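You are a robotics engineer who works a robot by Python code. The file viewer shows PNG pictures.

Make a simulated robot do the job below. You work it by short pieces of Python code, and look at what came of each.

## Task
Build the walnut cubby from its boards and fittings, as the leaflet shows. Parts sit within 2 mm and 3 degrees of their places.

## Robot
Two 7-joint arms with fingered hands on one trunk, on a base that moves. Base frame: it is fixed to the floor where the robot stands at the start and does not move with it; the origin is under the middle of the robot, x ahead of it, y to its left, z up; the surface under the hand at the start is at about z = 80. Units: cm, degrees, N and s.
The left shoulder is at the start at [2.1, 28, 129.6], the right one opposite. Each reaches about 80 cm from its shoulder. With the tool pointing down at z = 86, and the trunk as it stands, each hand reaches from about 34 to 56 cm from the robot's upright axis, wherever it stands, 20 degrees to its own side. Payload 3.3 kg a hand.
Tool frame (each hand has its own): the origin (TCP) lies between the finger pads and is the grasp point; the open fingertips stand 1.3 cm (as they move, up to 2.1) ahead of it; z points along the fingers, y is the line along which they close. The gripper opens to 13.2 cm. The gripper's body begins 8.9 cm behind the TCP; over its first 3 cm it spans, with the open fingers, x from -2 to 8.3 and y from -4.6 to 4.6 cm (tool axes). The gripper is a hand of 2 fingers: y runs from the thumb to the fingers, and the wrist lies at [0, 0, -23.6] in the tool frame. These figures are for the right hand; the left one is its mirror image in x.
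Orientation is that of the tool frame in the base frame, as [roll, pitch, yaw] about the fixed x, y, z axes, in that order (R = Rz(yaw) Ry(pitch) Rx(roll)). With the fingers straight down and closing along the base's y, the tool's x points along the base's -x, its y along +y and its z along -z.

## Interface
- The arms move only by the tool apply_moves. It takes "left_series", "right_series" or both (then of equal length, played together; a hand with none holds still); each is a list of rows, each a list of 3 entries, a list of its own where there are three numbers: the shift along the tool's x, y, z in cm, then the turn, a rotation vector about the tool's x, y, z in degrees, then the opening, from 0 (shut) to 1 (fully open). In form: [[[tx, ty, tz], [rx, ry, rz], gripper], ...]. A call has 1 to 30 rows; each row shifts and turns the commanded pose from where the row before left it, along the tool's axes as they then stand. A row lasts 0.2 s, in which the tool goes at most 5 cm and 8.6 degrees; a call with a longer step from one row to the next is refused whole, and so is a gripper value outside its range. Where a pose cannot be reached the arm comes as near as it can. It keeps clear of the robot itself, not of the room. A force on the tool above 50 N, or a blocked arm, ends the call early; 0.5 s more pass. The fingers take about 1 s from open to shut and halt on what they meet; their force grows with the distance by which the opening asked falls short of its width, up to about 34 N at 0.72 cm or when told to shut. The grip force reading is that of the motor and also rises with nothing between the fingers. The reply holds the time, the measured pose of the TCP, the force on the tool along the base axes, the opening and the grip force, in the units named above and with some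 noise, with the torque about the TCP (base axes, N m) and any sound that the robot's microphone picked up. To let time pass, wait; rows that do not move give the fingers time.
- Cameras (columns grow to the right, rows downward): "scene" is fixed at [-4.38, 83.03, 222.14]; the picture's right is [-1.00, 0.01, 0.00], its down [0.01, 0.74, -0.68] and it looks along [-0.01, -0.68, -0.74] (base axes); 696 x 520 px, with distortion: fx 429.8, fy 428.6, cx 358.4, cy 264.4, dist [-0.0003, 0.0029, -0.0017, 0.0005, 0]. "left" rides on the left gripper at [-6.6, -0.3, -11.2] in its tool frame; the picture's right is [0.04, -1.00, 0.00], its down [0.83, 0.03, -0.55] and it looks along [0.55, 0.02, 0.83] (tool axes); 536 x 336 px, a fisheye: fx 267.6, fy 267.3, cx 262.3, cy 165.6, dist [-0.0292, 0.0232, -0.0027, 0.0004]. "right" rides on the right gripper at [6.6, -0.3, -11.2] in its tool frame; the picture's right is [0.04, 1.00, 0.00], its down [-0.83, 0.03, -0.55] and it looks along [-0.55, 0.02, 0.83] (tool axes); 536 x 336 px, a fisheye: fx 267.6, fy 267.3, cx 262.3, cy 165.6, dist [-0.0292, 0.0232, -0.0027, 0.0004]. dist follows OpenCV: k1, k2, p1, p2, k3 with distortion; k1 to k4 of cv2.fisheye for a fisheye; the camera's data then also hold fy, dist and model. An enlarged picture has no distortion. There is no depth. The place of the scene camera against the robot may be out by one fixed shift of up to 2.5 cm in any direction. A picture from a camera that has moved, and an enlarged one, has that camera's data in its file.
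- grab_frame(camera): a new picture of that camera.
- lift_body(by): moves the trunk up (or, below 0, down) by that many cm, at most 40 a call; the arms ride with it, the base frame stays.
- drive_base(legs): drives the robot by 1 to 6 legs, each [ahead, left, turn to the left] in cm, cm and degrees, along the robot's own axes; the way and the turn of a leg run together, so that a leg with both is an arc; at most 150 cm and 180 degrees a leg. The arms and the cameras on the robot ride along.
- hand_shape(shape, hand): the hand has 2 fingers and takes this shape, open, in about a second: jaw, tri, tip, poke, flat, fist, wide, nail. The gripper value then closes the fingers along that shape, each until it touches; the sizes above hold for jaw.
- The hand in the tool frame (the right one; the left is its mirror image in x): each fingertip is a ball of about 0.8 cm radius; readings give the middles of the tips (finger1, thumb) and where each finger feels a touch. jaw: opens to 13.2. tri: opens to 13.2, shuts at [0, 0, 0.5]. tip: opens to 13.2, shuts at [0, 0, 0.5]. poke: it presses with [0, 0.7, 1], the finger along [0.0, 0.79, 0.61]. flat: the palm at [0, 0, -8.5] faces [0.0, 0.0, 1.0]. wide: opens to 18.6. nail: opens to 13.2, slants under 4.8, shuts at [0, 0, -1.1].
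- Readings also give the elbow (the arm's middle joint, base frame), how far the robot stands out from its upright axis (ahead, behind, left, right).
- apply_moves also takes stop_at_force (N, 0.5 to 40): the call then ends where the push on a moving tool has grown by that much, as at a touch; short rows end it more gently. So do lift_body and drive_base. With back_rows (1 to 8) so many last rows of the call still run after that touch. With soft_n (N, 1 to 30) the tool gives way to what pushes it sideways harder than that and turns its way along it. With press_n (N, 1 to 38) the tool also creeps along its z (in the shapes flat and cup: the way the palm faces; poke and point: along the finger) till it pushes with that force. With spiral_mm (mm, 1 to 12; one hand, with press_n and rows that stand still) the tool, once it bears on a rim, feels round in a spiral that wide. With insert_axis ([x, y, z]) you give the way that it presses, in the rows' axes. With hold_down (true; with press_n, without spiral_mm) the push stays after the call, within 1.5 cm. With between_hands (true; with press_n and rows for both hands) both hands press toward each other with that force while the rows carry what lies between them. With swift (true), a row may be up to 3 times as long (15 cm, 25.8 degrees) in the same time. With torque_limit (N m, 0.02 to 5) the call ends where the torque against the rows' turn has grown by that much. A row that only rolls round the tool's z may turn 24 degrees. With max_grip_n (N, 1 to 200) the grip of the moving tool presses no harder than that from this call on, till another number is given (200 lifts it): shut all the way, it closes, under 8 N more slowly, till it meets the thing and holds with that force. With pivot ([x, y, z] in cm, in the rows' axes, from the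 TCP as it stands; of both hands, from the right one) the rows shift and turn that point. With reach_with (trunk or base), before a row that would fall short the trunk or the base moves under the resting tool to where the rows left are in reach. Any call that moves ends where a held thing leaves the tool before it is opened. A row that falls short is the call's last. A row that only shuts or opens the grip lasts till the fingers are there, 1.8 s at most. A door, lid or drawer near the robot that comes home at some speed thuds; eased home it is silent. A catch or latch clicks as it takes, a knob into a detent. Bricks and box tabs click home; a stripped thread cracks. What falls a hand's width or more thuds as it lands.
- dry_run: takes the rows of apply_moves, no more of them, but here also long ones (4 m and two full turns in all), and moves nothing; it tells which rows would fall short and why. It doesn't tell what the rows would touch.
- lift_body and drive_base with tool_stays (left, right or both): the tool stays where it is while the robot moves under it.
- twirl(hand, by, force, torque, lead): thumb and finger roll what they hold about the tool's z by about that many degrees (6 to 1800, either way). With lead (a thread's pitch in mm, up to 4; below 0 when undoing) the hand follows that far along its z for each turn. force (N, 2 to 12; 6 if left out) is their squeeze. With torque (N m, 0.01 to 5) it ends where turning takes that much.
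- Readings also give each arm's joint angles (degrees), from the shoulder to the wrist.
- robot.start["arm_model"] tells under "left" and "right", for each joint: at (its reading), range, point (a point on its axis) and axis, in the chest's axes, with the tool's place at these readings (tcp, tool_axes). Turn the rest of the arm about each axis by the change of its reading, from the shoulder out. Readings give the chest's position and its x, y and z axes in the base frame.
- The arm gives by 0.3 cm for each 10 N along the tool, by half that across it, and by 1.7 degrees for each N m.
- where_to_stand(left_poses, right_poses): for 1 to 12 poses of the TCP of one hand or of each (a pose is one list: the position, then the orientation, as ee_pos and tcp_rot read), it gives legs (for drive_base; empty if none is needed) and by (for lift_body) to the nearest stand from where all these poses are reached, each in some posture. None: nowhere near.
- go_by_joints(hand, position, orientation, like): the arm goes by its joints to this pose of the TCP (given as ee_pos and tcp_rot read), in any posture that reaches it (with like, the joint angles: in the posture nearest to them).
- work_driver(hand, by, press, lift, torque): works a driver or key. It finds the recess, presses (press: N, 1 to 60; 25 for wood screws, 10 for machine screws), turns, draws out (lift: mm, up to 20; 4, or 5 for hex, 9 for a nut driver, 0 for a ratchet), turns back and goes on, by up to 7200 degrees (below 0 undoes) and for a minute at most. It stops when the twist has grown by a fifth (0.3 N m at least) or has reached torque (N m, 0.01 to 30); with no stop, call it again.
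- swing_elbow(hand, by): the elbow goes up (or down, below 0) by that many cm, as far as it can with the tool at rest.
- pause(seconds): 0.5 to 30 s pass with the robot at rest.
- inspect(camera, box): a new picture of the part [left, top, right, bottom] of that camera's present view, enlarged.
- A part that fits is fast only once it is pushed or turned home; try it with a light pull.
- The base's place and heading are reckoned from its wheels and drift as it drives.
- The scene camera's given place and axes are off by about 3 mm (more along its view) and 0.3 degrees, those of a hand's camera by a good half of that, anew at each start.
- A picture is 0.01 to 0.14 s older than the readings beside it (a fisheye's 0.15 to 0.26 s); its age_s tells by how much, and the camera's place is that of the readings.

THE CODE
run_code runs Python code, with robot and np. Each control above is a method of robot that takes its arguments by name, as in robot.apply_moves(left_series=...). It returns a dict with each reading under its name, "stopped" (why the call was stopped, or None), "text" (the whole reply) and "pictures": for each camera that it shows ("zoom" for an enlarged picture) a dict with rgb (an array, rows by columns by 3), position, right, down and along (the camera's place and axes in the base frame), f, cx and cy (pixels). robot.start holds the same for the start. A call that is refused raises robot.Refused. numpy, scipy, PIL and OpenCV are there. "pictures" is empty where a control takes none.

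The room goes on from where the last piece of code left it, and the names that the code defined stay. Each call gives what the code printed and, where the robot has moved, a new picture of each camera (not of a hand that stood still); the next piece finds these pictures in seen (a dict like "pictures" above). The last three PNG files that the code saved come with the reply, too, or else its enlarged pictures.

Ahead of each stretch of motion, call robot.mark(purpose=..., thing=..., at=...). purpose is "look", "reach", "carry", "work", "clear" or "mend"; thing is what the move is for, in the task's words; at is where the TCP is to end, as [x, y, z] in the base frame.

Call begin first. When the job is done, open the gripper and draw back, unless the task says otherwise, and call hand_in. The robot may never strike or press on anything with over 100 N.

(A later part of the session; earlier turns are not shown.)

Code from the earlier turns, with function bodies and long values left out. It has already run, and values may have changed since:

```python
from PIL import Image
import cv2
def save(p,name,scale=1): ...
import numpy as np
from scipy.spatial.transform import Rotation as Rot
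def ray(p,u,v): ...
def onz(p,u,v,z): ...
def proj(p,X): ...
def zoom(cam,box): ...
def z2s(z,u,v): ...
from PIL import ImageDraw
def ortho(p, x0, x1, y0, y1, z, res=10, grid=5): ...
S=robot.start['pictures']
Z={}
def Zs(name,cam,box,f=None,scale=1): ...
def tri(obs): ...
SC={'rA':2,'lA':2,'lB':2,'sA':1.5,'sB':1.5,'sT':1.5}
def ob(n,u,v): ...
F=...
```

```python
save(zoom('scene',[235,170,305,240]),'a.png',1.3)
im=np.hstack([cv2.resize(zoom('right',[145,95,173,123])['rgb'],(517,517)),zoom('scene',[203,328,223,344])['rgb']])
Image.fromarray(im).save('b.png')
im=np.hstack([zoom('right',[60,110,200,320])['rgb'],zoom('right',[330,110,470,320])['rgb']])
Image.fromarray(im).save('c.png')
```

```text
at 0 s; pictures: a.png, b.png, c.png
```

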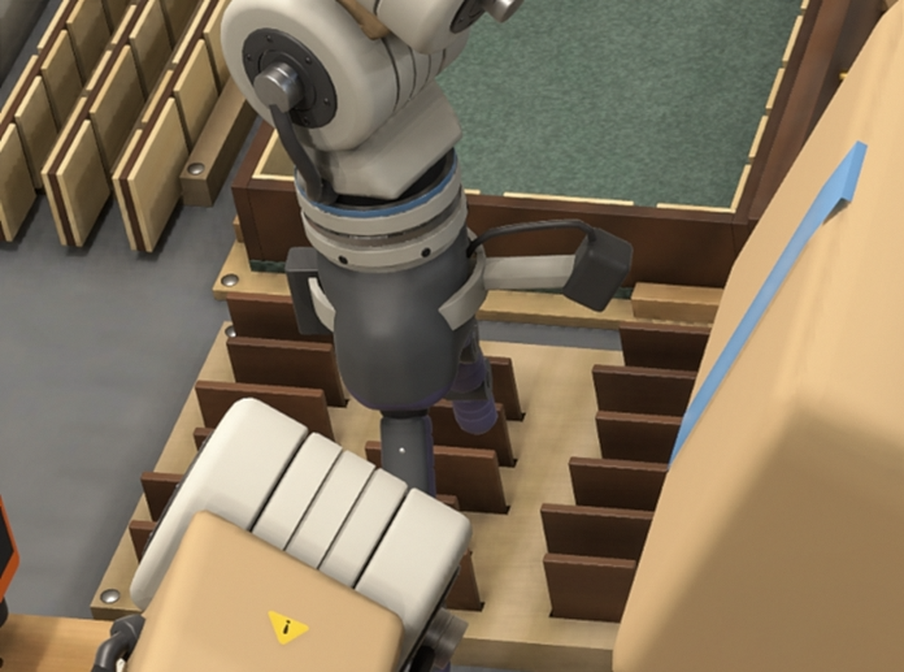

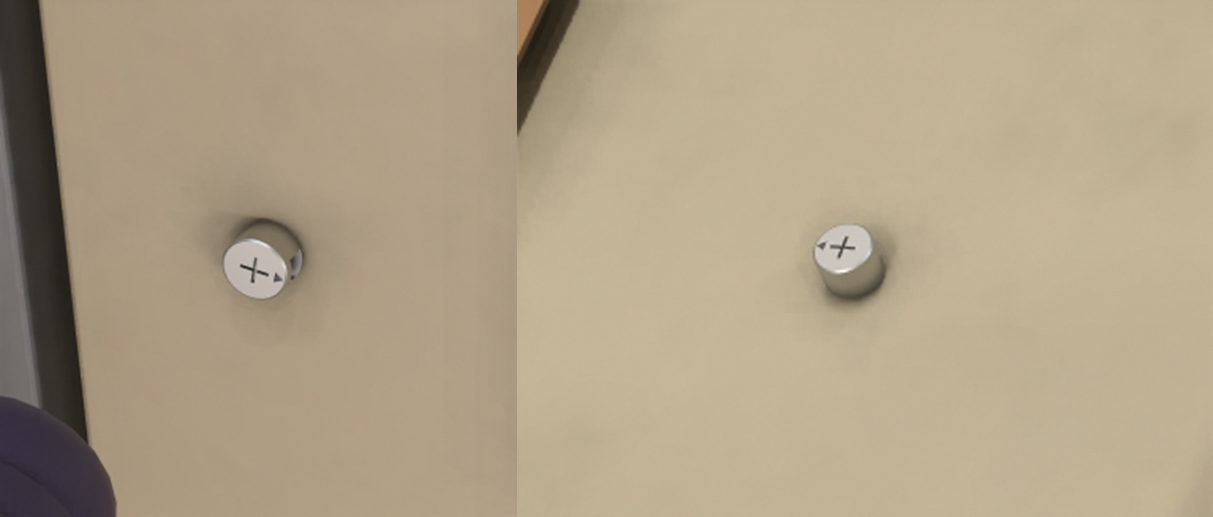

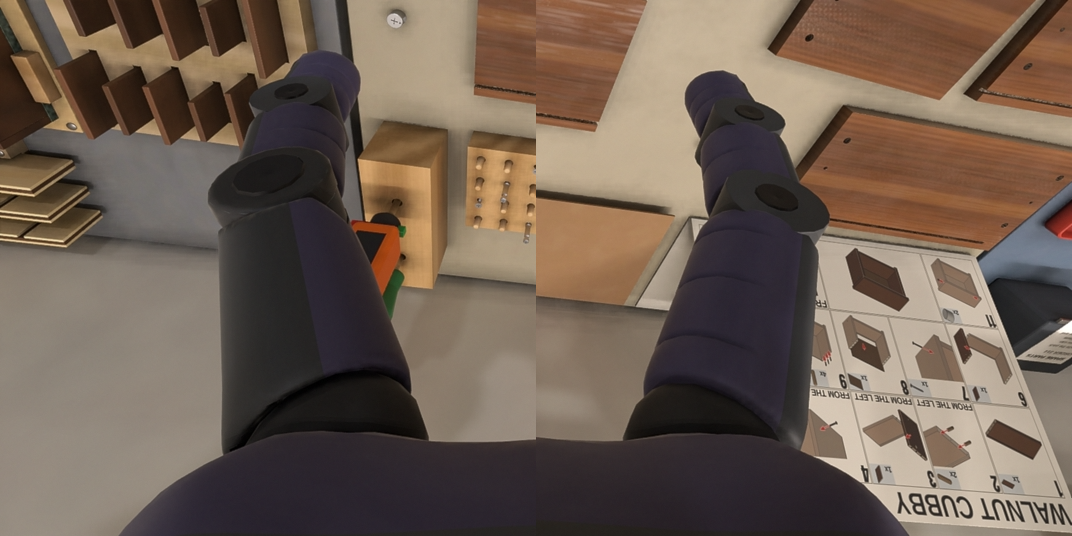

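```python
def Rm(rpy): return Rot.from_euler('xyz',rpy,degrees=True).as_matrix()
st=robot.start
Rr=Rm(st['right_tcp_rot']); pr=np.array(st['right_ee_pos'])
z1=zoom('right',[60,110,200,320]); z2=zoom('right',[330,110,470,320])
def tool_on_x(z,u,v,x,p=pr,R=Rr):
    o,d=ray(z,u,v); o=R.T@(o-p); d=R.T@d; return o+d*(x-o[0])/d[0]
print('thumb', [tool_on_x(z1,*a) for a in [(270,176,1.05),(291,91,0.95),(330,78,0)]])
print('finger', [tool_on_x(z2,*a) for a in [(782-536,197,1.05),(749-536,112,0.95),(712-536,98,0)]])
Zs('rBo','right',[180,50,370,180],'a.png',2);SC['rBo']=2
Zs('lBo','left',[360,0,536,90],'b.png',2);SC['lBo']=2
Zs('rH','right',[185,160,250,235],'c.png',2);SC['rH']=2
```

```text
thumb [array([ 1.05, -5.74, -4.91]), array([ 0.95, -7.05, -1.78]), array([ 0.  , -7.52,  0.64])]
finger [array([ 1.05,  5.66, -4.99]), array([ 0.95,  6.71, -1.81]), array([0.  , 7.17, 0.54])]
at 0 s; pictures: a.png, b.png, c.png
```

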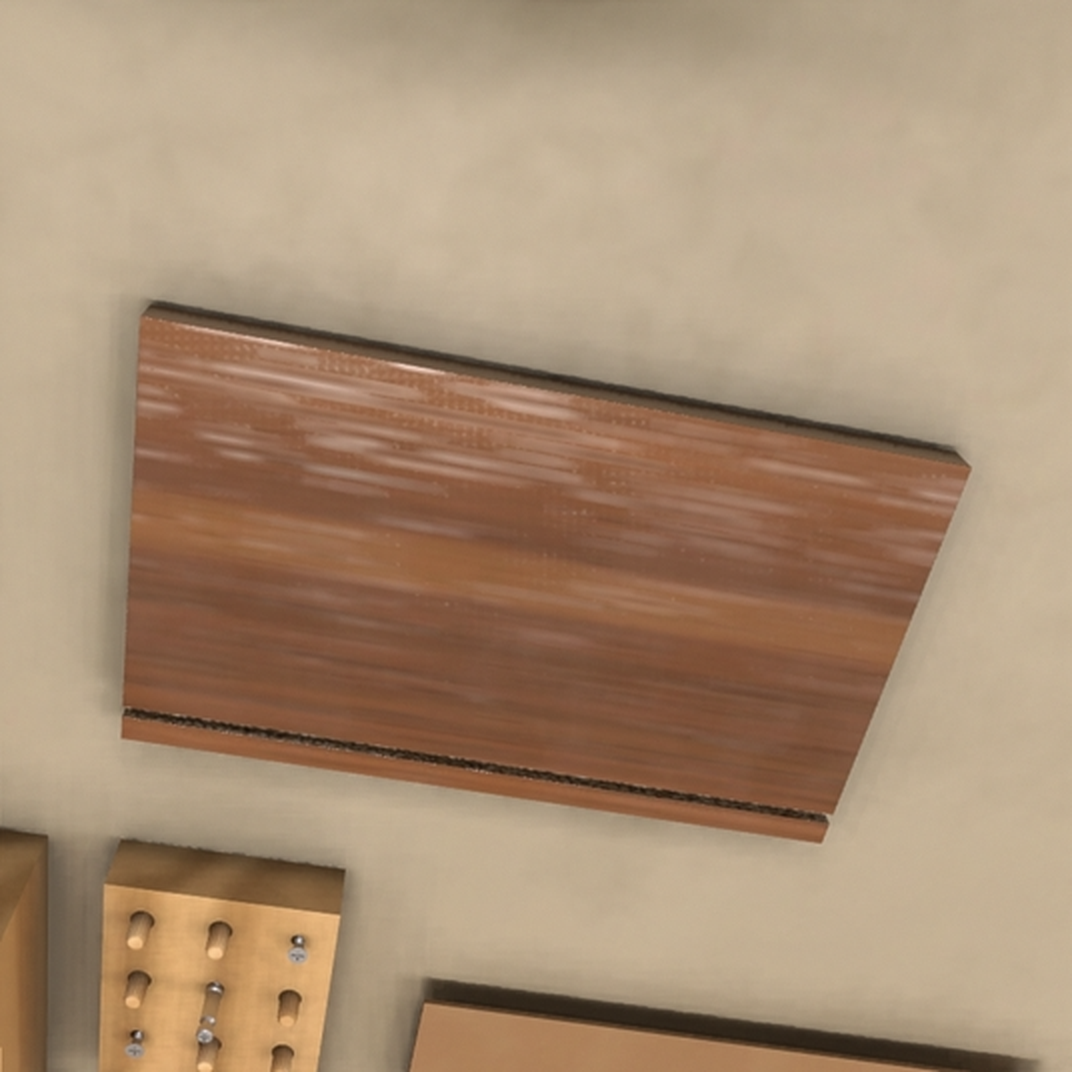

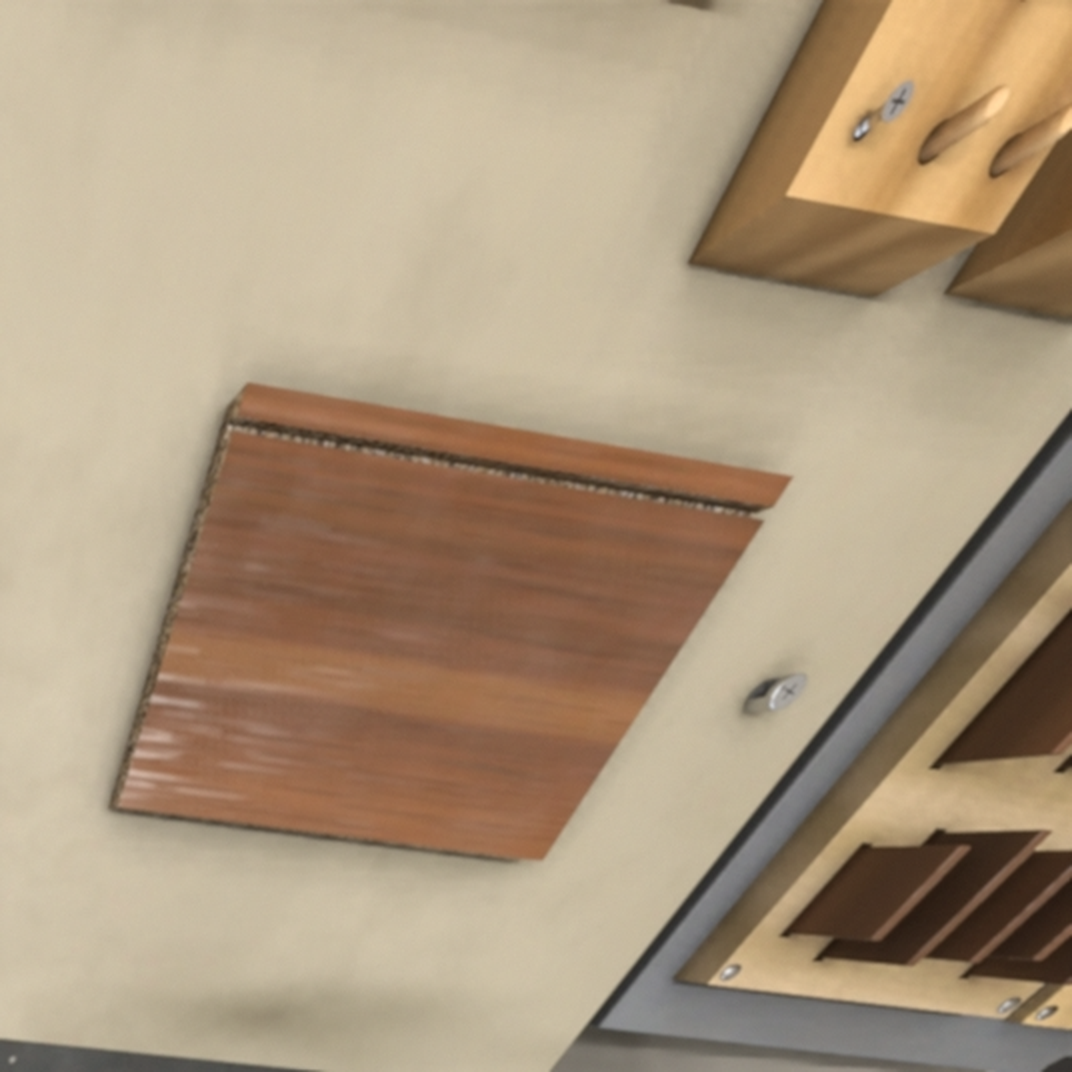

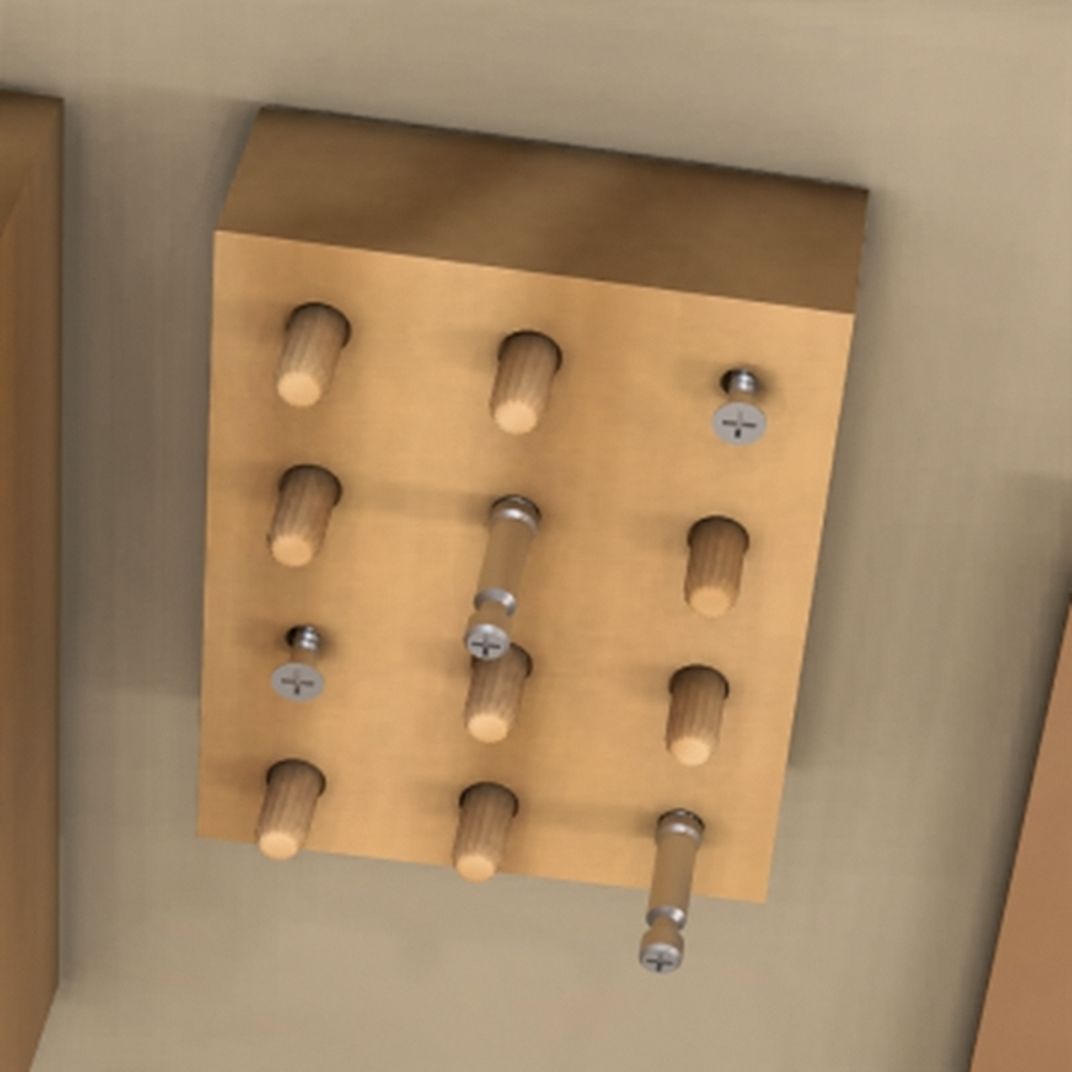

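```python
Zs('sH','scene',[190,244,235,280],'a.png',1.5);SC['sH']=1.5
Zs('sD','scene',[184,204,240,258],'b.png',1.5);SC['sD']=1.5
Zs('rD','right',[130,155,195,275],'c.png',2);SC['rD']=2
```

```text
at 0 s; pictures: a.png, b.png, c.png
```

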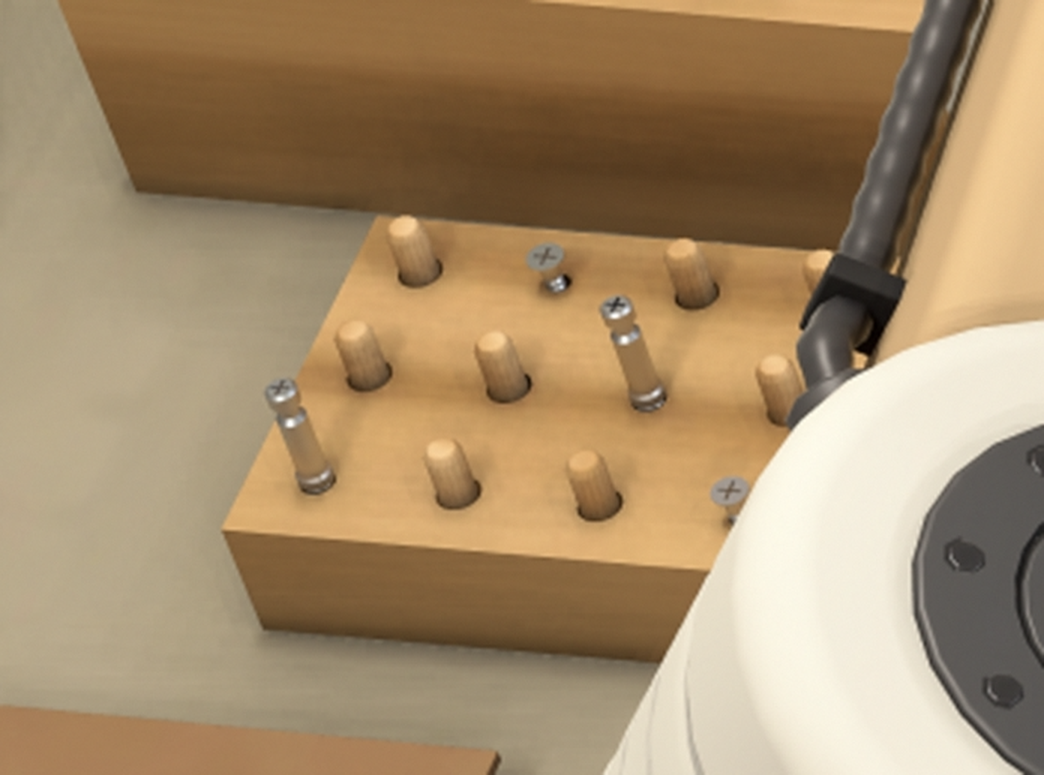

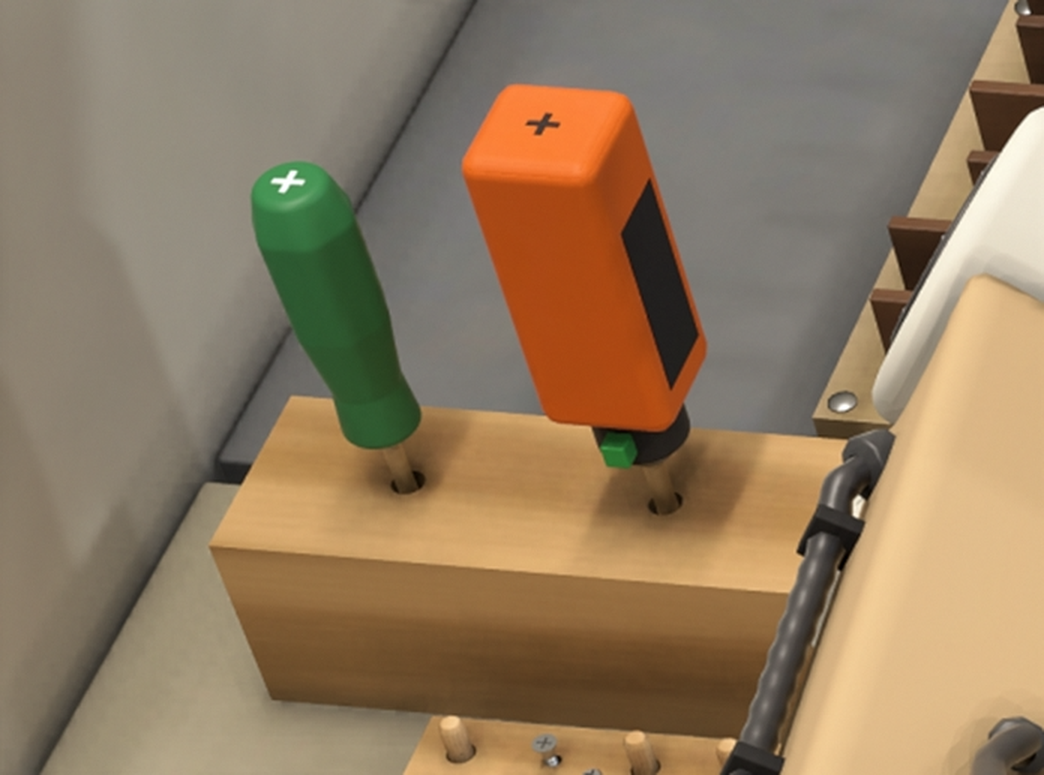

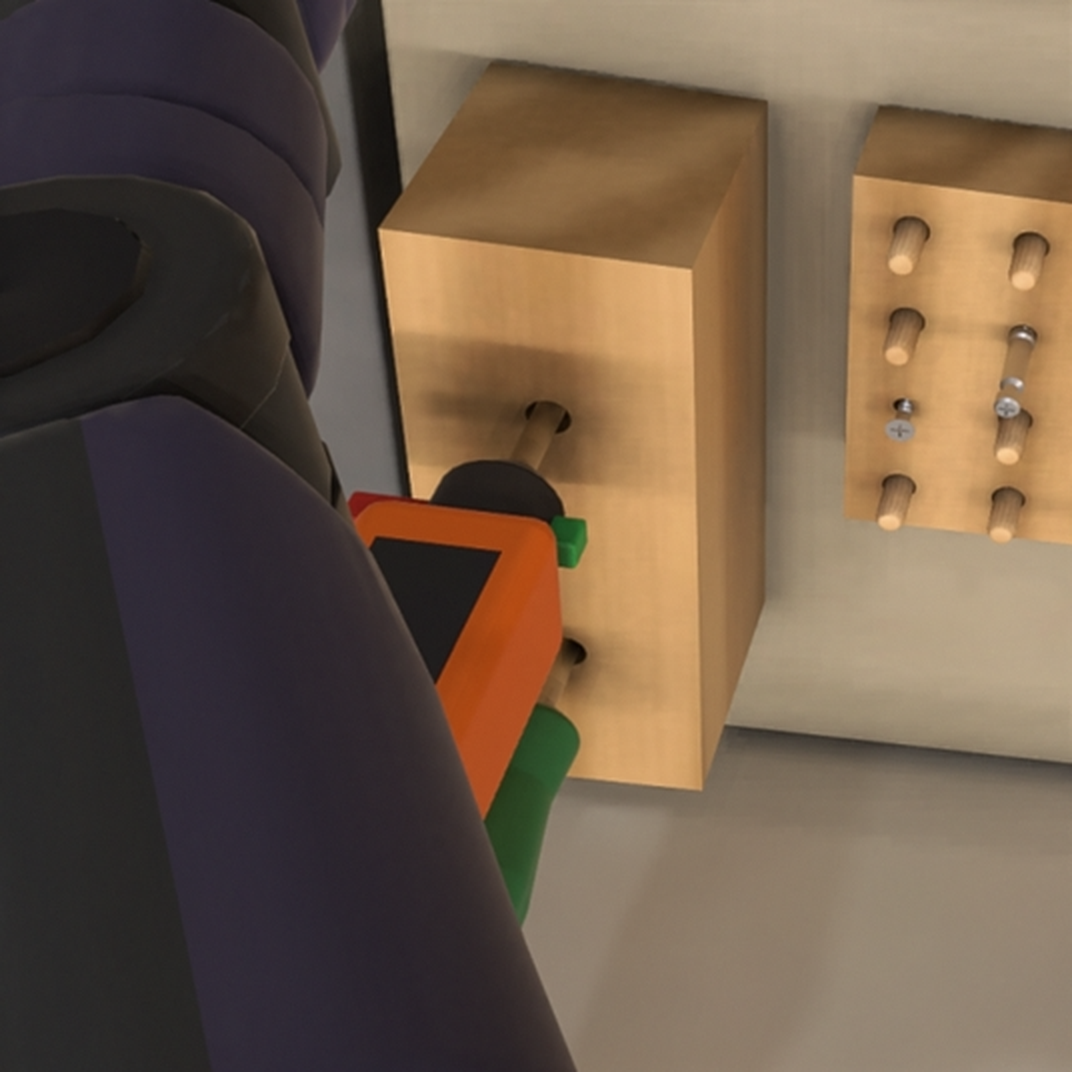

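```python
Zs('sP','scene',[140,268,240,345],'a.png',1.5);SC['sP']=1.5
Zs('rP','right',[235,185,385,275],'b.png',2);SC['rP']=2
Zs('sR','scene',[240,235,320,295],'c.png',1.5);SC['sR']=1.5
```

```text
at 0 s; pictures: a.png, b.png, c.png
```

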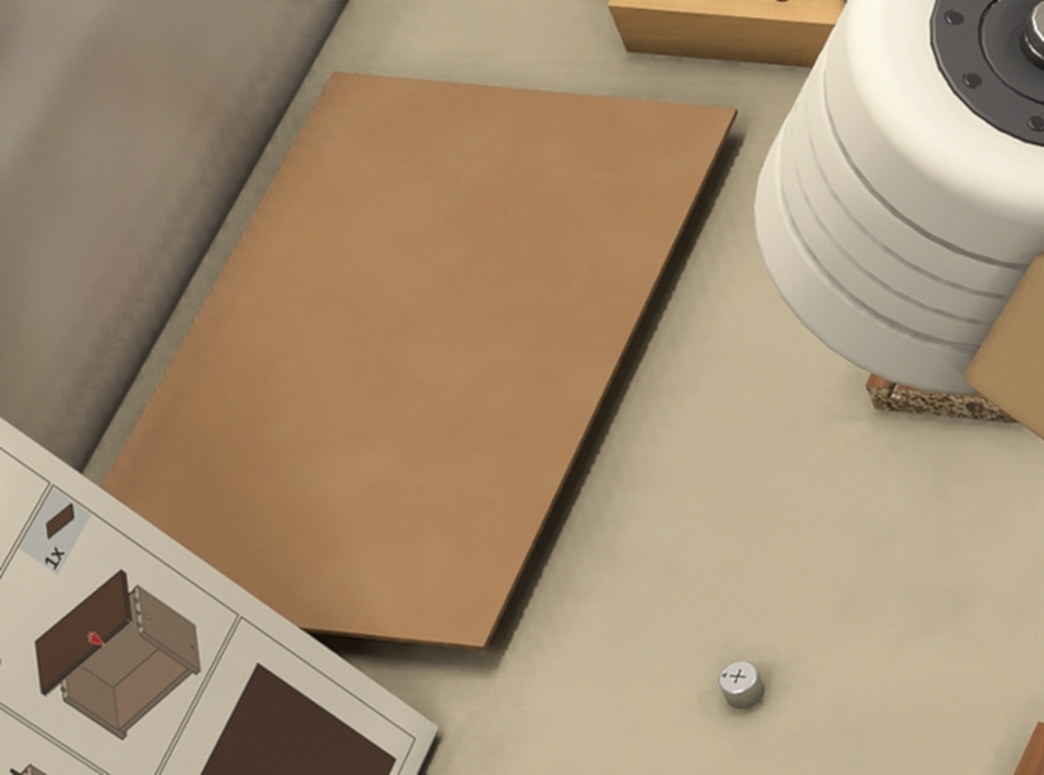

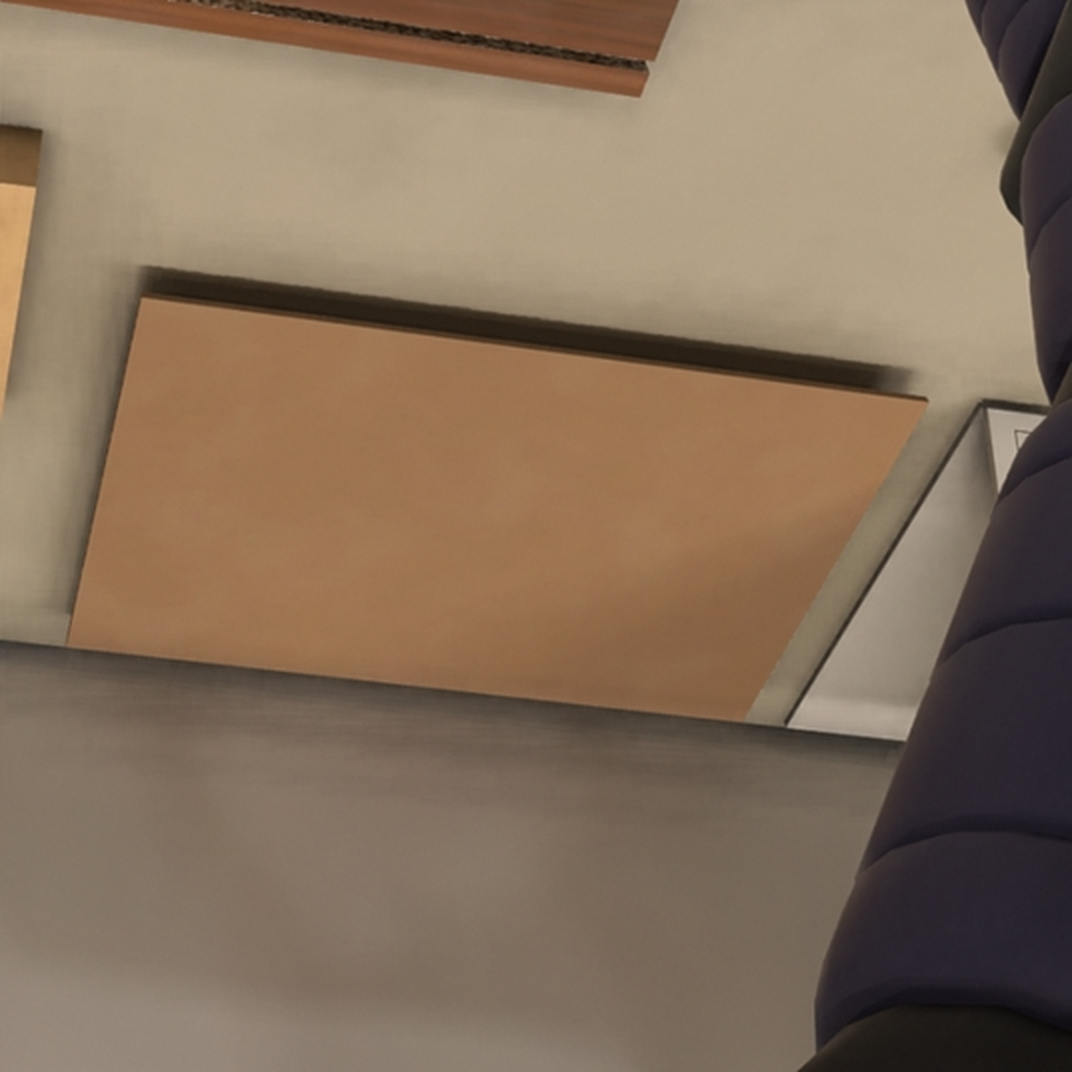

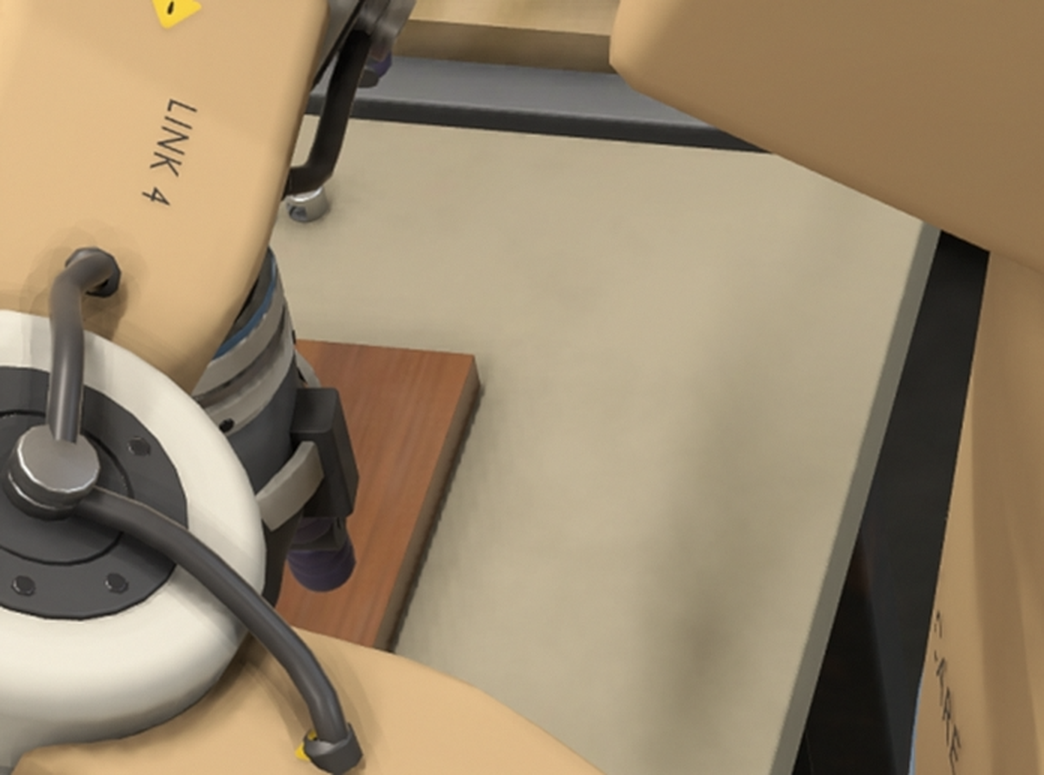

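```python
from scipy.optimize import least_squares
F.update({
'Bo_nr':[('rBo',140,316),('lBo',543,860),('sR',473,355)],
'Bo_nl':[('rBo',970,467),('lBo',117,809)],
'Bo_fl':[('rBo',822,843),('lBo',246,384),('rP',640,97),('sP',867,387)],
'Bo_fr':[('rBo',122,738),('lBo',792,476)],
'T_h1':[('rA',206,957),('sT',722,97.5)],
'T_hm':[('rA',157,1019.5),('sT',649.5,87.5)],
'T_h2':[('sT',576,78)],
'T_h3':[('rA',689,1042),('sT',488.5,648.5)],
'T_hn':[('sT',406,636)],
'T_h4':[('sT',324,623.5)],
'T_c1':[('rA',219,892),('sT',799,75)],
'T_c2':[('sT',510,38)],'T_c3':[('sT',215,650)],'T_c4':[('sT',549,699)],
'H_nl':[('rH',853,315),('lBo',787,195)],
'H_nr':[('rH',216,230),('lBo',994,233),('rD',854,176)],
'H_fl':[('rH',765,902),('sH',223,528)],
'H_fr':[('rH',197,836),('sH',376,216)],
'H_nl0':[('rH',868,189),('lBo',692,262)],
'H_nr0':[('rH',261,107),('lBo',879,296)],
'scr1':[('rH',739,424),('lBo',898,101),('sH',729,490)],
'scr2':[('rH',297.5,682),('sH',545.5,257)],
'bolt1':[('rH',486,645),('sH',616,304)],
'bolt2':[('rH',660,962),('sH',281,387)],
'd00':[('rH',298,389)],
'd01':[('rH',514,416),('sH',773,364)],
'd10':[('rH',291,549),('sH',683,248)],
'd12':[('rH',711,600),('sH',585,459)],
'd21':[('rH',487,725),('sH',493,341)],
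'd22':[('rH',691,750),('sH',443,448)],
'd30':[('rH',277,843),('sH',403,224)],
'd31':[('rH',475,864),('sH',353,329)],
'P_nr':[('rP',141,297),('sP',736,110)],
'P_nl':[('rP',928,402),('sP',485,645)],
'P_fr':[('rP',67,646),('sP',333,72)],
'S_fl':[('rD',702,790),('sD',211,546)],
'S_hole':[('rD',548,417),('sD',664.5,503)],
'S_nl0':[('rD',767,101),('lBo',948,292)],
'cam1':[('sP',738.5,677),('sA',154,59)],
'tab_nl':[('lB',394,759)],
})
planeTop=[k for k in F if (k[:2] in('A_','B_','T_') or k[:3]=='Bo_') and 'low' not in k]+[]
planeTab=['B_c1low','B_c2low','H_nl0','H_nr0','S_nl0','tab_nl']
CAL={'scene':np.zeros(6),'left':np.zeros(6),'right':np.zeros(6)}
def camof(n): return {'s':'scene','l':'left','r':'right'}[n[0]]
def fix(p,cam,cal=None):
    c=(cal or CAL)[cam]; M=np.array([p['right'],p['down'],p['along']],float).T
    U,_,Vt=np.linalg.svd(M); M=U@Vt
    M2=M@Rot.from_rotvec(np.radians(c[3:6])).as_matrix()
    q=dict(p); q['position']=np.array(p['position'])+(M@c[:3]); q['right'],q['down'],q['along']=M2.T
    return q
names=list(F)
def init(k):
    oo=[ob(*x) for x in F[k]]
    return tri(oo)[0] if len(oo)>1 else onz(*oo[0],81.5)
F['d00']+= [('rD',903,262)]
X0=np.array([init(k) if k not in('cam1','d00') else onz(*ob(*F[k][0]),81.2) for k in names])
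def res(x):
    cal={'scene':x[:6],'left':x[6:12],'right':x[12:18]}; zt=x[18]; th=x[19]; X=x[20:].reshape(-1,3); r=[]
    fz={n:fix(Z[n],camof(n),cal) for n in SC}
    for k,P in zip(names,X):
        for n,u,v in F[k]:
            r+=list((proj(fz[n],P)[0]-np.array([u,v])/SC[n])/0.8)
        if k in planeTop: r.append((P[2]-zt-th)/0.01)
        if k in planeTab: r.append((P[2]-zt)/0.02)
        if k=='cam1': r.append((P[2]-zt-1.2)/0.05)
        if k=='d00': r.append((P[2]-X[names.index('d01')][2])/0.02)
    r+=list(x[:3]/1.5)+list(x[3:6]/0.3)+list(x[6:9]/0.15)+list(x[9:12]/0.17)+list(x[12:15]/0.15)+list(x[15:18]/0.17)
    return np.array(r)
sol=least_squares(res,np.r_[np.zeros(18),80,1.5,X0.ravel()],loss='soft_l1')
x=sol.x; print('rms',np.sqrt(np.mean(sol.fun**2)),x[:6],x[6:12],x[12:18],x[18:20])
J=sol.jac; cov=np.linalg.pinv(J.T@J); print('sd',np.sqrt(np.diag(cov))[:20])
CAL={'scene':x[:6],'left':x[6:12],'right':x[12:18]}
PT=dict(zip(names,x[20:].reshape(-1,3)))
for k in names: print(k,PT[k])
D=lambda a,b:round(float(np.linalg.norm(PT[a]-PT[b])),2)
print('A',D('A_c1','A_c2'),D('A_c2','A_c3'),D('A_c3','A_c4'),D('A_c4','A_c1'),D('A_h1','A_h2'))
print('B',D('B_c1','B_c2'),D('B_c2','B_c3'),D('B_c3','B_c4'),D('B_c4','B_c1'),D('B_h1','B_h2'))
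print('Bo',D('Bo_nr','Bo_nl'),D('Bo_nl','Bo_fl'),D('Bo_fl','Bo_fr'),D('Bo_fr','Bo_nr'))
print('T',D('T_c1','T_c2'),D('T_c2','T_c3'),D('T_c3','T_c4'),D('T_c4','T_c1'),D('T_h1','T_h2'),D('T_hm','T_hn'))
print('P',D('P_nr','P_nl'),D('P_nr','P_fr'))
```

```text
rms 0.43685484747019376 [-1.72  0.57 -1.64  0.12 -0.08  0.27] [ 0.04 -0.1   0.22 -0.14  0.17 -0.08] [ 0.03  0.08 -0.22 -0.04  0.11  0.16] [80.33  1.5 ]
sd [0.47 0.42 0.97 0.12 0.14 0.14 0.15 0.17 0.2  0.15 0.1  0.13 0.15 0.17 0.2  0.09 0.1  0.12 0.33 0.08]
A_h1 [39.72 -4.41 81.83]
A_hm [35.81 -3.52 81.83]
A_h2 [31.91 -2.63 81.83]
A_c1 [41.68 -6.86 81.83]
A_c2 [27.09 -3.6  81.83]
A_c3 [31.4  16.   81.83]
A_c4 [46.12 12.58 81.83]
B_h1 [41.93 19.22 81.83]
B_hm [37.96 19.76 81.83]
B_h2 [34.   20.3  81.83]
B_c1 [46.07 16.64 81.83]
B_c2 [31.26 18.67 81.83]
B_c3 [33.95 38.56 81.83]
B_c4 [48.83 36.44 81.83]
B_c1low [46.06 16.57 80.33]
B_c2low [31.23 18.66 80.33]
Bo_nr [ 33.04 -47.58  81.83]
Bo_nl [ 36.67 -21.16  81.83]
Bo_fl [ 51.5  -23.15  81.83]
Bo_fr [ 47.85 -49.57  81.83]
T_h1 [51.69  5.4  81.83]
T_hm [55.62  4.77 81.83]
T_h2 [59.61  4.16 81.83]
T_h3 [56.14 33.43 81.83]
T_hn [60.11 32.8  81.83]
T_h4 [64.06 32.18 81.83]
T_c1 [47.94  4.15 81.83]
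T_c2 [63.72  1.73 81.83]
T_c3 [68.7  33.3  81.83]
T_c4 [52.78 35.72 81.83]
H_nl [ 54.53 -41.64  83.32]
H_nr [ 53.4  -50.51  83.28]
H_fl [ 66.4  -43.16  83.31]
H_fr [ 65.31 -52.09  83.25]
H_nl0 [ 54.5  -41.63  80.33]
H_nr0 [ 53.33 -50.49  80.33]
scr1 [ 55.86 -43.2   84.2 ]
scr2 [ 61.04 -49.91  84.19]
bolt1 [ 58.4  -46.64  86.15]
bolt2 [ 64.75 -44.45  86.13]
d00 [ 55.07 -49.25  84.66]
d01 [ 55.46 -46.29  84.66]
d10 [ 57.99 -49.62  84.7 ]
d12 [ 58.75 -43.64  84.71]
d21 [ 61.38 -47.05  84.66]
d22 [ 61.74 -44.03  84.7 ]
d30 [ 63.98 -50.42  84.67]
d31 [ 64.35 -47.44  84.64]
P_nr [ 60.15 -38.27  81.81]
P_nl [ 63.86 -10.7   81.95]
P_fr [ 78.22 -40.71  81.88]
S_fl [ 72.06 -55.85  87.27]
S_hole [ 58.09 -57.55  87.23]
S_nl0 [ 53.32 -53.37  80.33]
cam1 [53.83 -9.34 81.53]
tab_nl [31.27 40.77 80.33]
A 14.95 20.06 15.11 19.94 8.01
B 14.95 20.07 15.03 19.99 8.01
Bo 26.67 14.96 26.67 14.94
T 15.96 31.96 16.1 31.93 8.02 28.39
P 27.81 18.23
at 0 s; pictures: none, as the robot has not moved
```

```python
Zs('sBase','scene',[215,330,430,520],'a.png',1.5);SC['sBase']=1.5
Zs('lBase','left',[170,30,340,230],'b.png',2);SC['lBase']=2
Zs('rBase','right',[290,0,480,80],'c.png',2);SC['rBase']=2
print(robot.where_to_stand(right_poses=[[55,-49,84.5,180,0,180],[64.5,-50,84.5,180,0,180],[58,-57.5,97,180,0,180],[58,-57.5,108,180,0,180]])['text'])
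print(robot.where_to_stand(left_poses=[[42.3,-35.4,81,180,0,82]])['text'])
print(robot.where_to_stand(left_poses=[[42.3,-35.4,81,180,0,-98]])['text'])
```

```text
legs: [[7.5, -15.0, 0.0], [0.0, 0.0, 30.0]]
by: -10.0
legs: [[7.5, -22.5, 0.0], [0.0, 0.0, -30.0]]
by: -10.0
legs: [[7.5, -22.5, 0.0], [0.0, 0.0, -30.0]]
by: -10.0
at 0 s; pictures: scene, a.png, b.png, c.png
```

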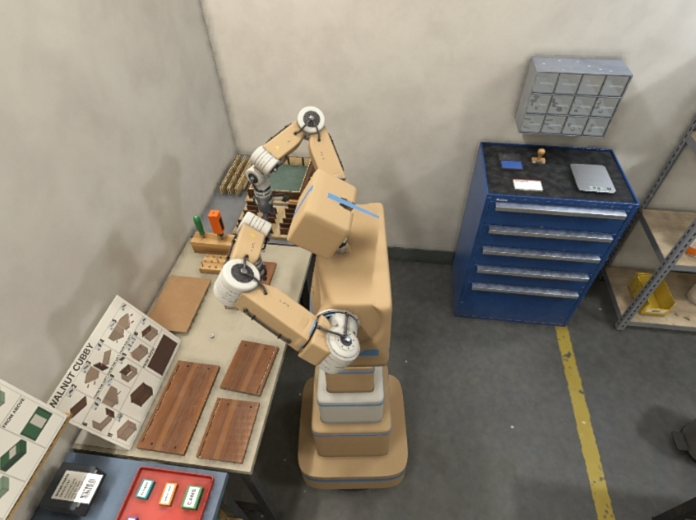

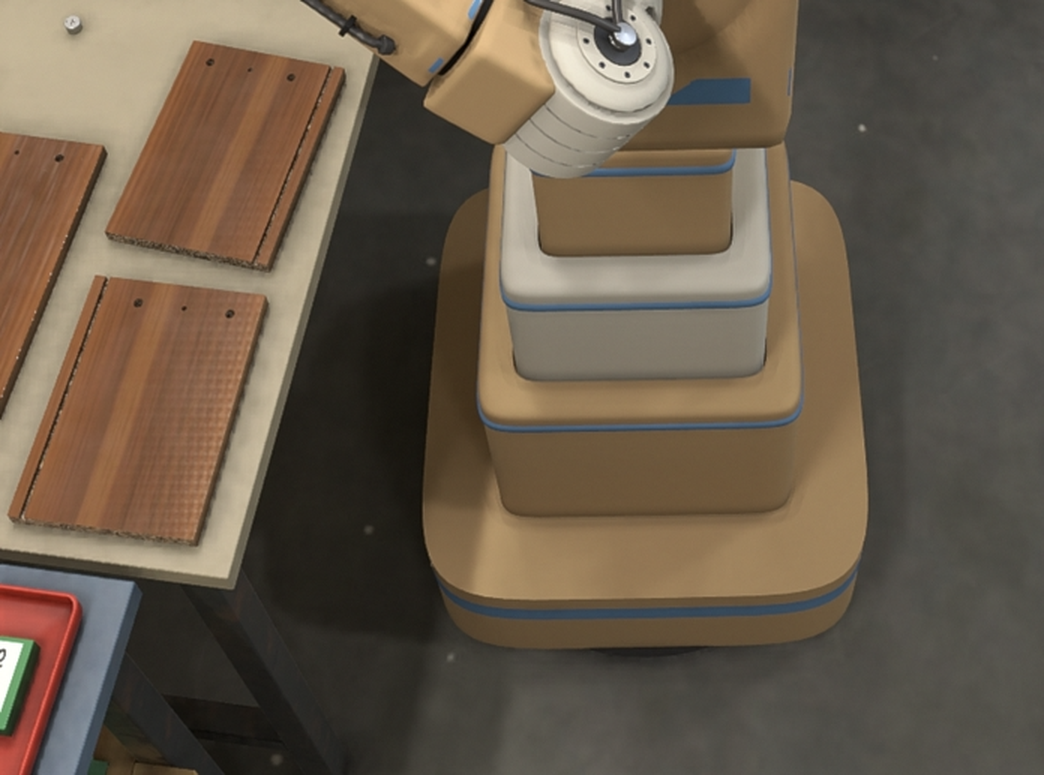

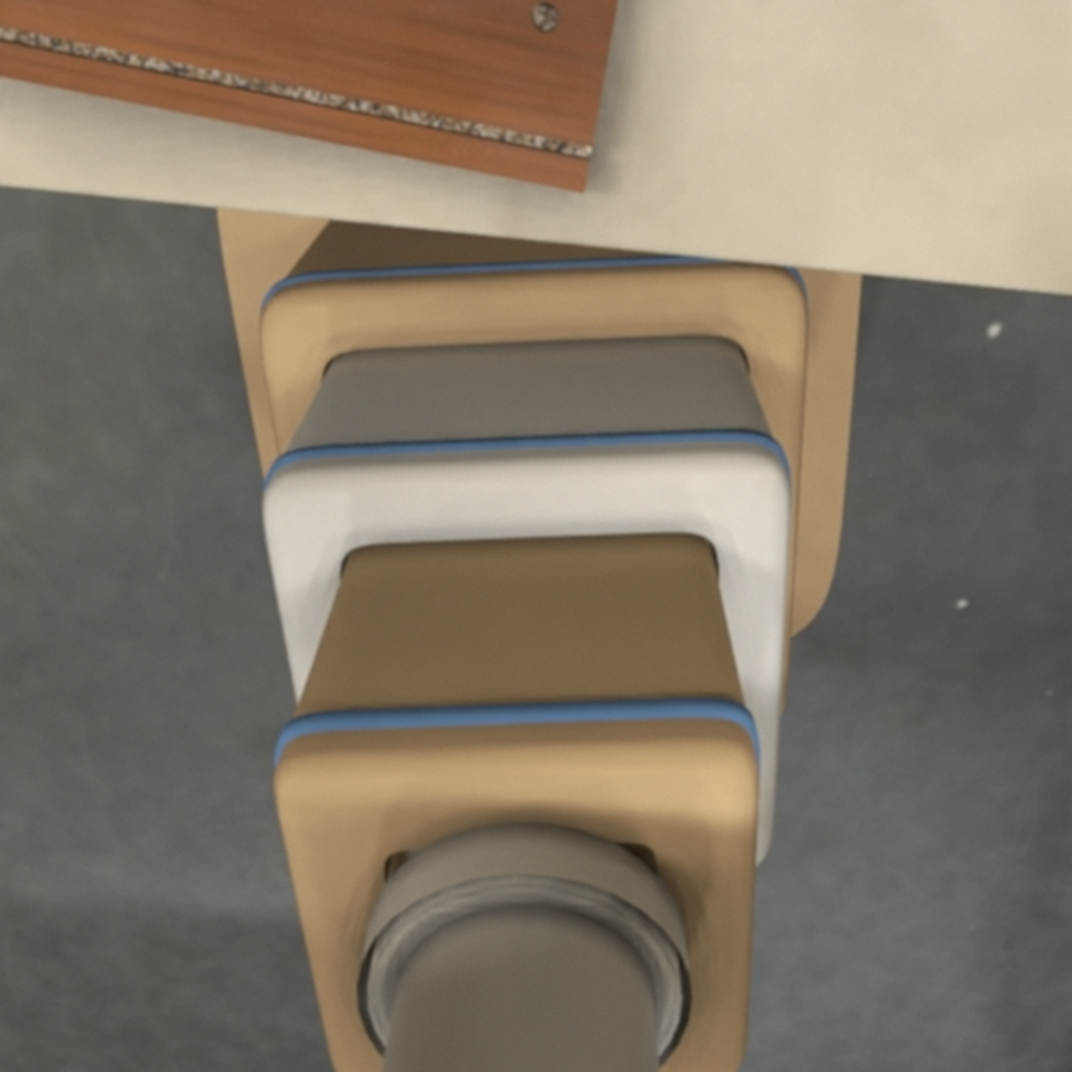

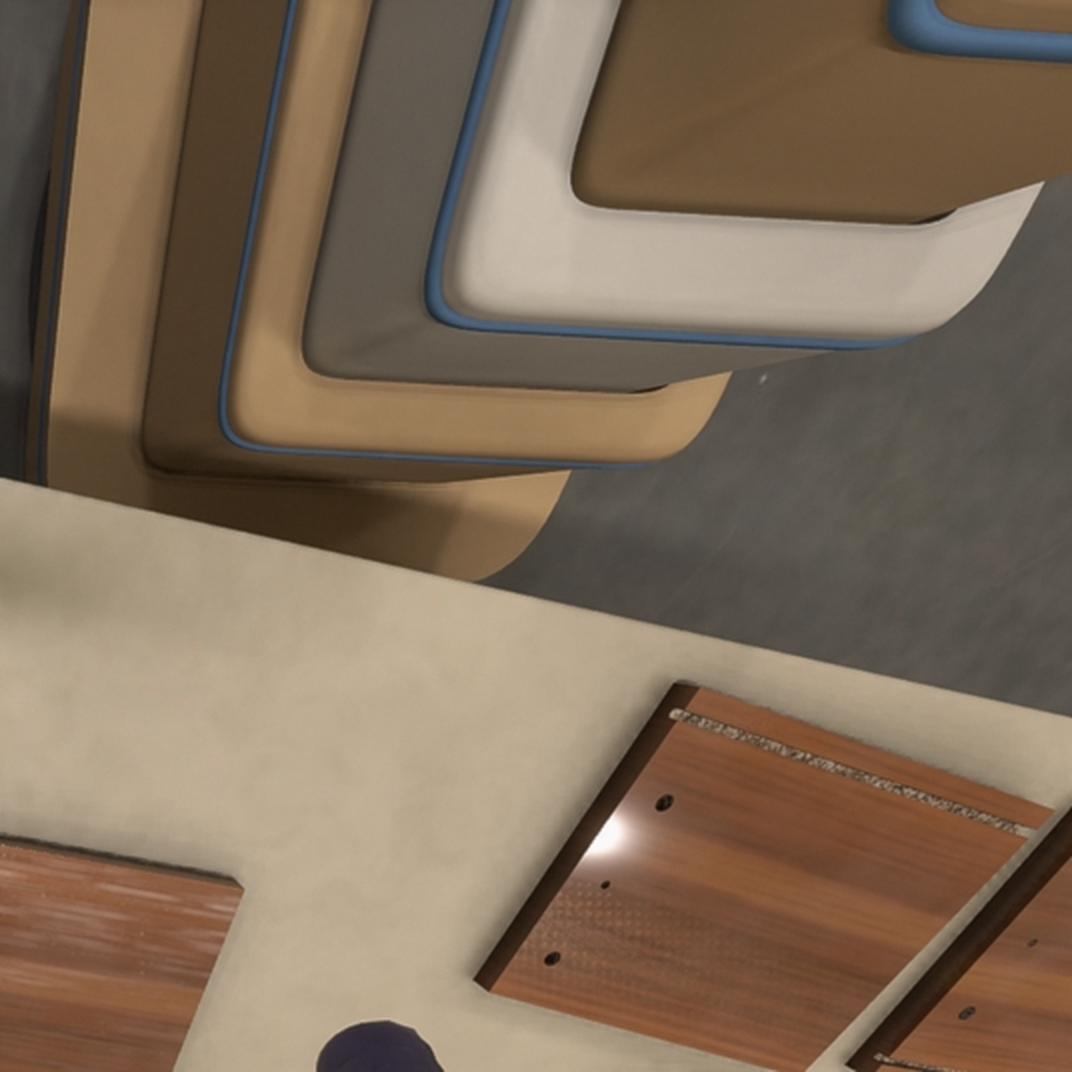

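```python
def fz(n): return fix(Z[n],camof(n))
def fo(n,u,v): s=SC.get(n,1); return (fz(n),u/s,v/s)
def xz_tri(a,b):
    (o1,d1),(o2,d2)=ray(*a),ray(*b)
    t=np.linalg.solve(np.array([[d1[0],-d2[0]],[d1[2],-d2[2]]]),[o2[0]-o1[0],o2[2]-o1[2]]); return o1+t[0]*d1,o2+t[1]*d2
print('low band',xz_tri(fo('lBase',520,265),fo('rBase',450,461)))
print('mid band',xz_tri(fo('lBase',520,441),fo('rBase',650,338)))
print('up band',xz_tri(fo('lBase',520,711),fo('rBase',1000,46)))
print('table edge',[onz(*fo('lBase',u,v),80.3) for u,v in[(0,186),(1072,294)]],[onz(*fo('rBase',u,v),80.3) for u,v in[(0,478),(1072,715)]])
for z in (15,20,25): print('base',z,onz(*fo('sBase',423,500),z),onz(*fo('sBase',868,500),z),onz(*fo('sBase',640,600),z))
AM=robot.start['arm_model']
def fk_chest(h,q):
    m=AM[h]; R=np.eye(3); t=np.zeros(3); pts=[];axs=[]
    for i in range(7):
        a=np.array(m['axis'][i]);a/=np.linalg.norm(a);p=np.array(m['point'][i])
        pts.append(R@p+t);axs.append(R@a)
        Ri=Rot.from_rotvec(a*np.radians(q[i]-m['at'][i])).as_matrix()
        t=R@(p-Ri@p)+t; R=R@Ri
    return R@np.array(m['tcp'])+t,R@np.array(m['tool_axes']).T,np.array(pts),np.array(axs)
for h in('left','right'):
    p,R,pts,axs=fk_chest(h,np.zeros(7)); print(h,p,R,pts,axs,sep='\n')
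```

```text
low band (array([16.91,  0.43, 46.52]), array([16.91,  0.09, 46.52]))
mid band (array([13.24, -0.07, 65.83]), array([13.24, -1.37, 65.83]))
up band (array([ 9.44, -0.52, 84.12]), array([ 9.44, -5.79, 84.12]))
table edge [array([27.74, 15.29, 80.3 ]), array([ 22.96, -19.98,  80.3 ])] [array([ 20.9, -34.6,  80.3]), array([27.71, 15.44, 80.3 ])]
base 15 [25.55 12.65 15.  ] [-25.81  13.45  15.  ] [ 0.52 23.81 15.  ]
base 20 [24.87 14.38 20.  ] [-25.25  15.16  20.  ] [ 0.45 25.27 20.  ]
base 25 [24.19 16.11 25.  ] [-24.7   16.87  25.  ] [ 0.37 26.73 25.  ]
left
[  1.84  28.12 -79.6 ]
[[-0.  1.  0.]
 [ 1.  0. -0.]
 [-0.  0. -1.]]
[[  1.62  21.69   0.05]
 [  1.61  28.3    0.04]
 [  1.64  28.28  -8.7 ]
 [  4.54  28.23 -29.08]
 [  1.76  28.19 -48.89]
 [  1.78  28.18 -55.97]
 [  1.8   28.16 -61.47]]
[[ 0. -1.  0.]
 [ 1.  0.  0.]
 [-0.  0.  1.]
 [ 0. -1.  0.]
 [ 1.  0.  0.]
 [ 0. -1.  0.]
 [-0.  0.  1.]]
right
[  1.85 -27.92 -79.48]
[[ 0.  1.  0.]
 [ 1. -0. -0.]
 [-0.  0. -1.]]
[[  1.62 -21.14   0.14]
 [  1.62 -27.75   0.15]
 [  1.65 -27.77  -8.59]
 [  4.53 -27.82 -28.96]
 [  1.76 -27.86 -48.78]
 [  1.77 -27.87 -55.85]
 [  1.79 -27.88 -61.35]]
[[ 0. -1.  0.]
 [-1.  0. -0.]
 [ 0. -0. -1.]
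 [-0. -1.  0.]
 [-1.  0. -0.]
 [-0. -1.  0.]
 [ 0. -0. -1.]]
at 0 s; pictures: none, as the robot has not moved
```

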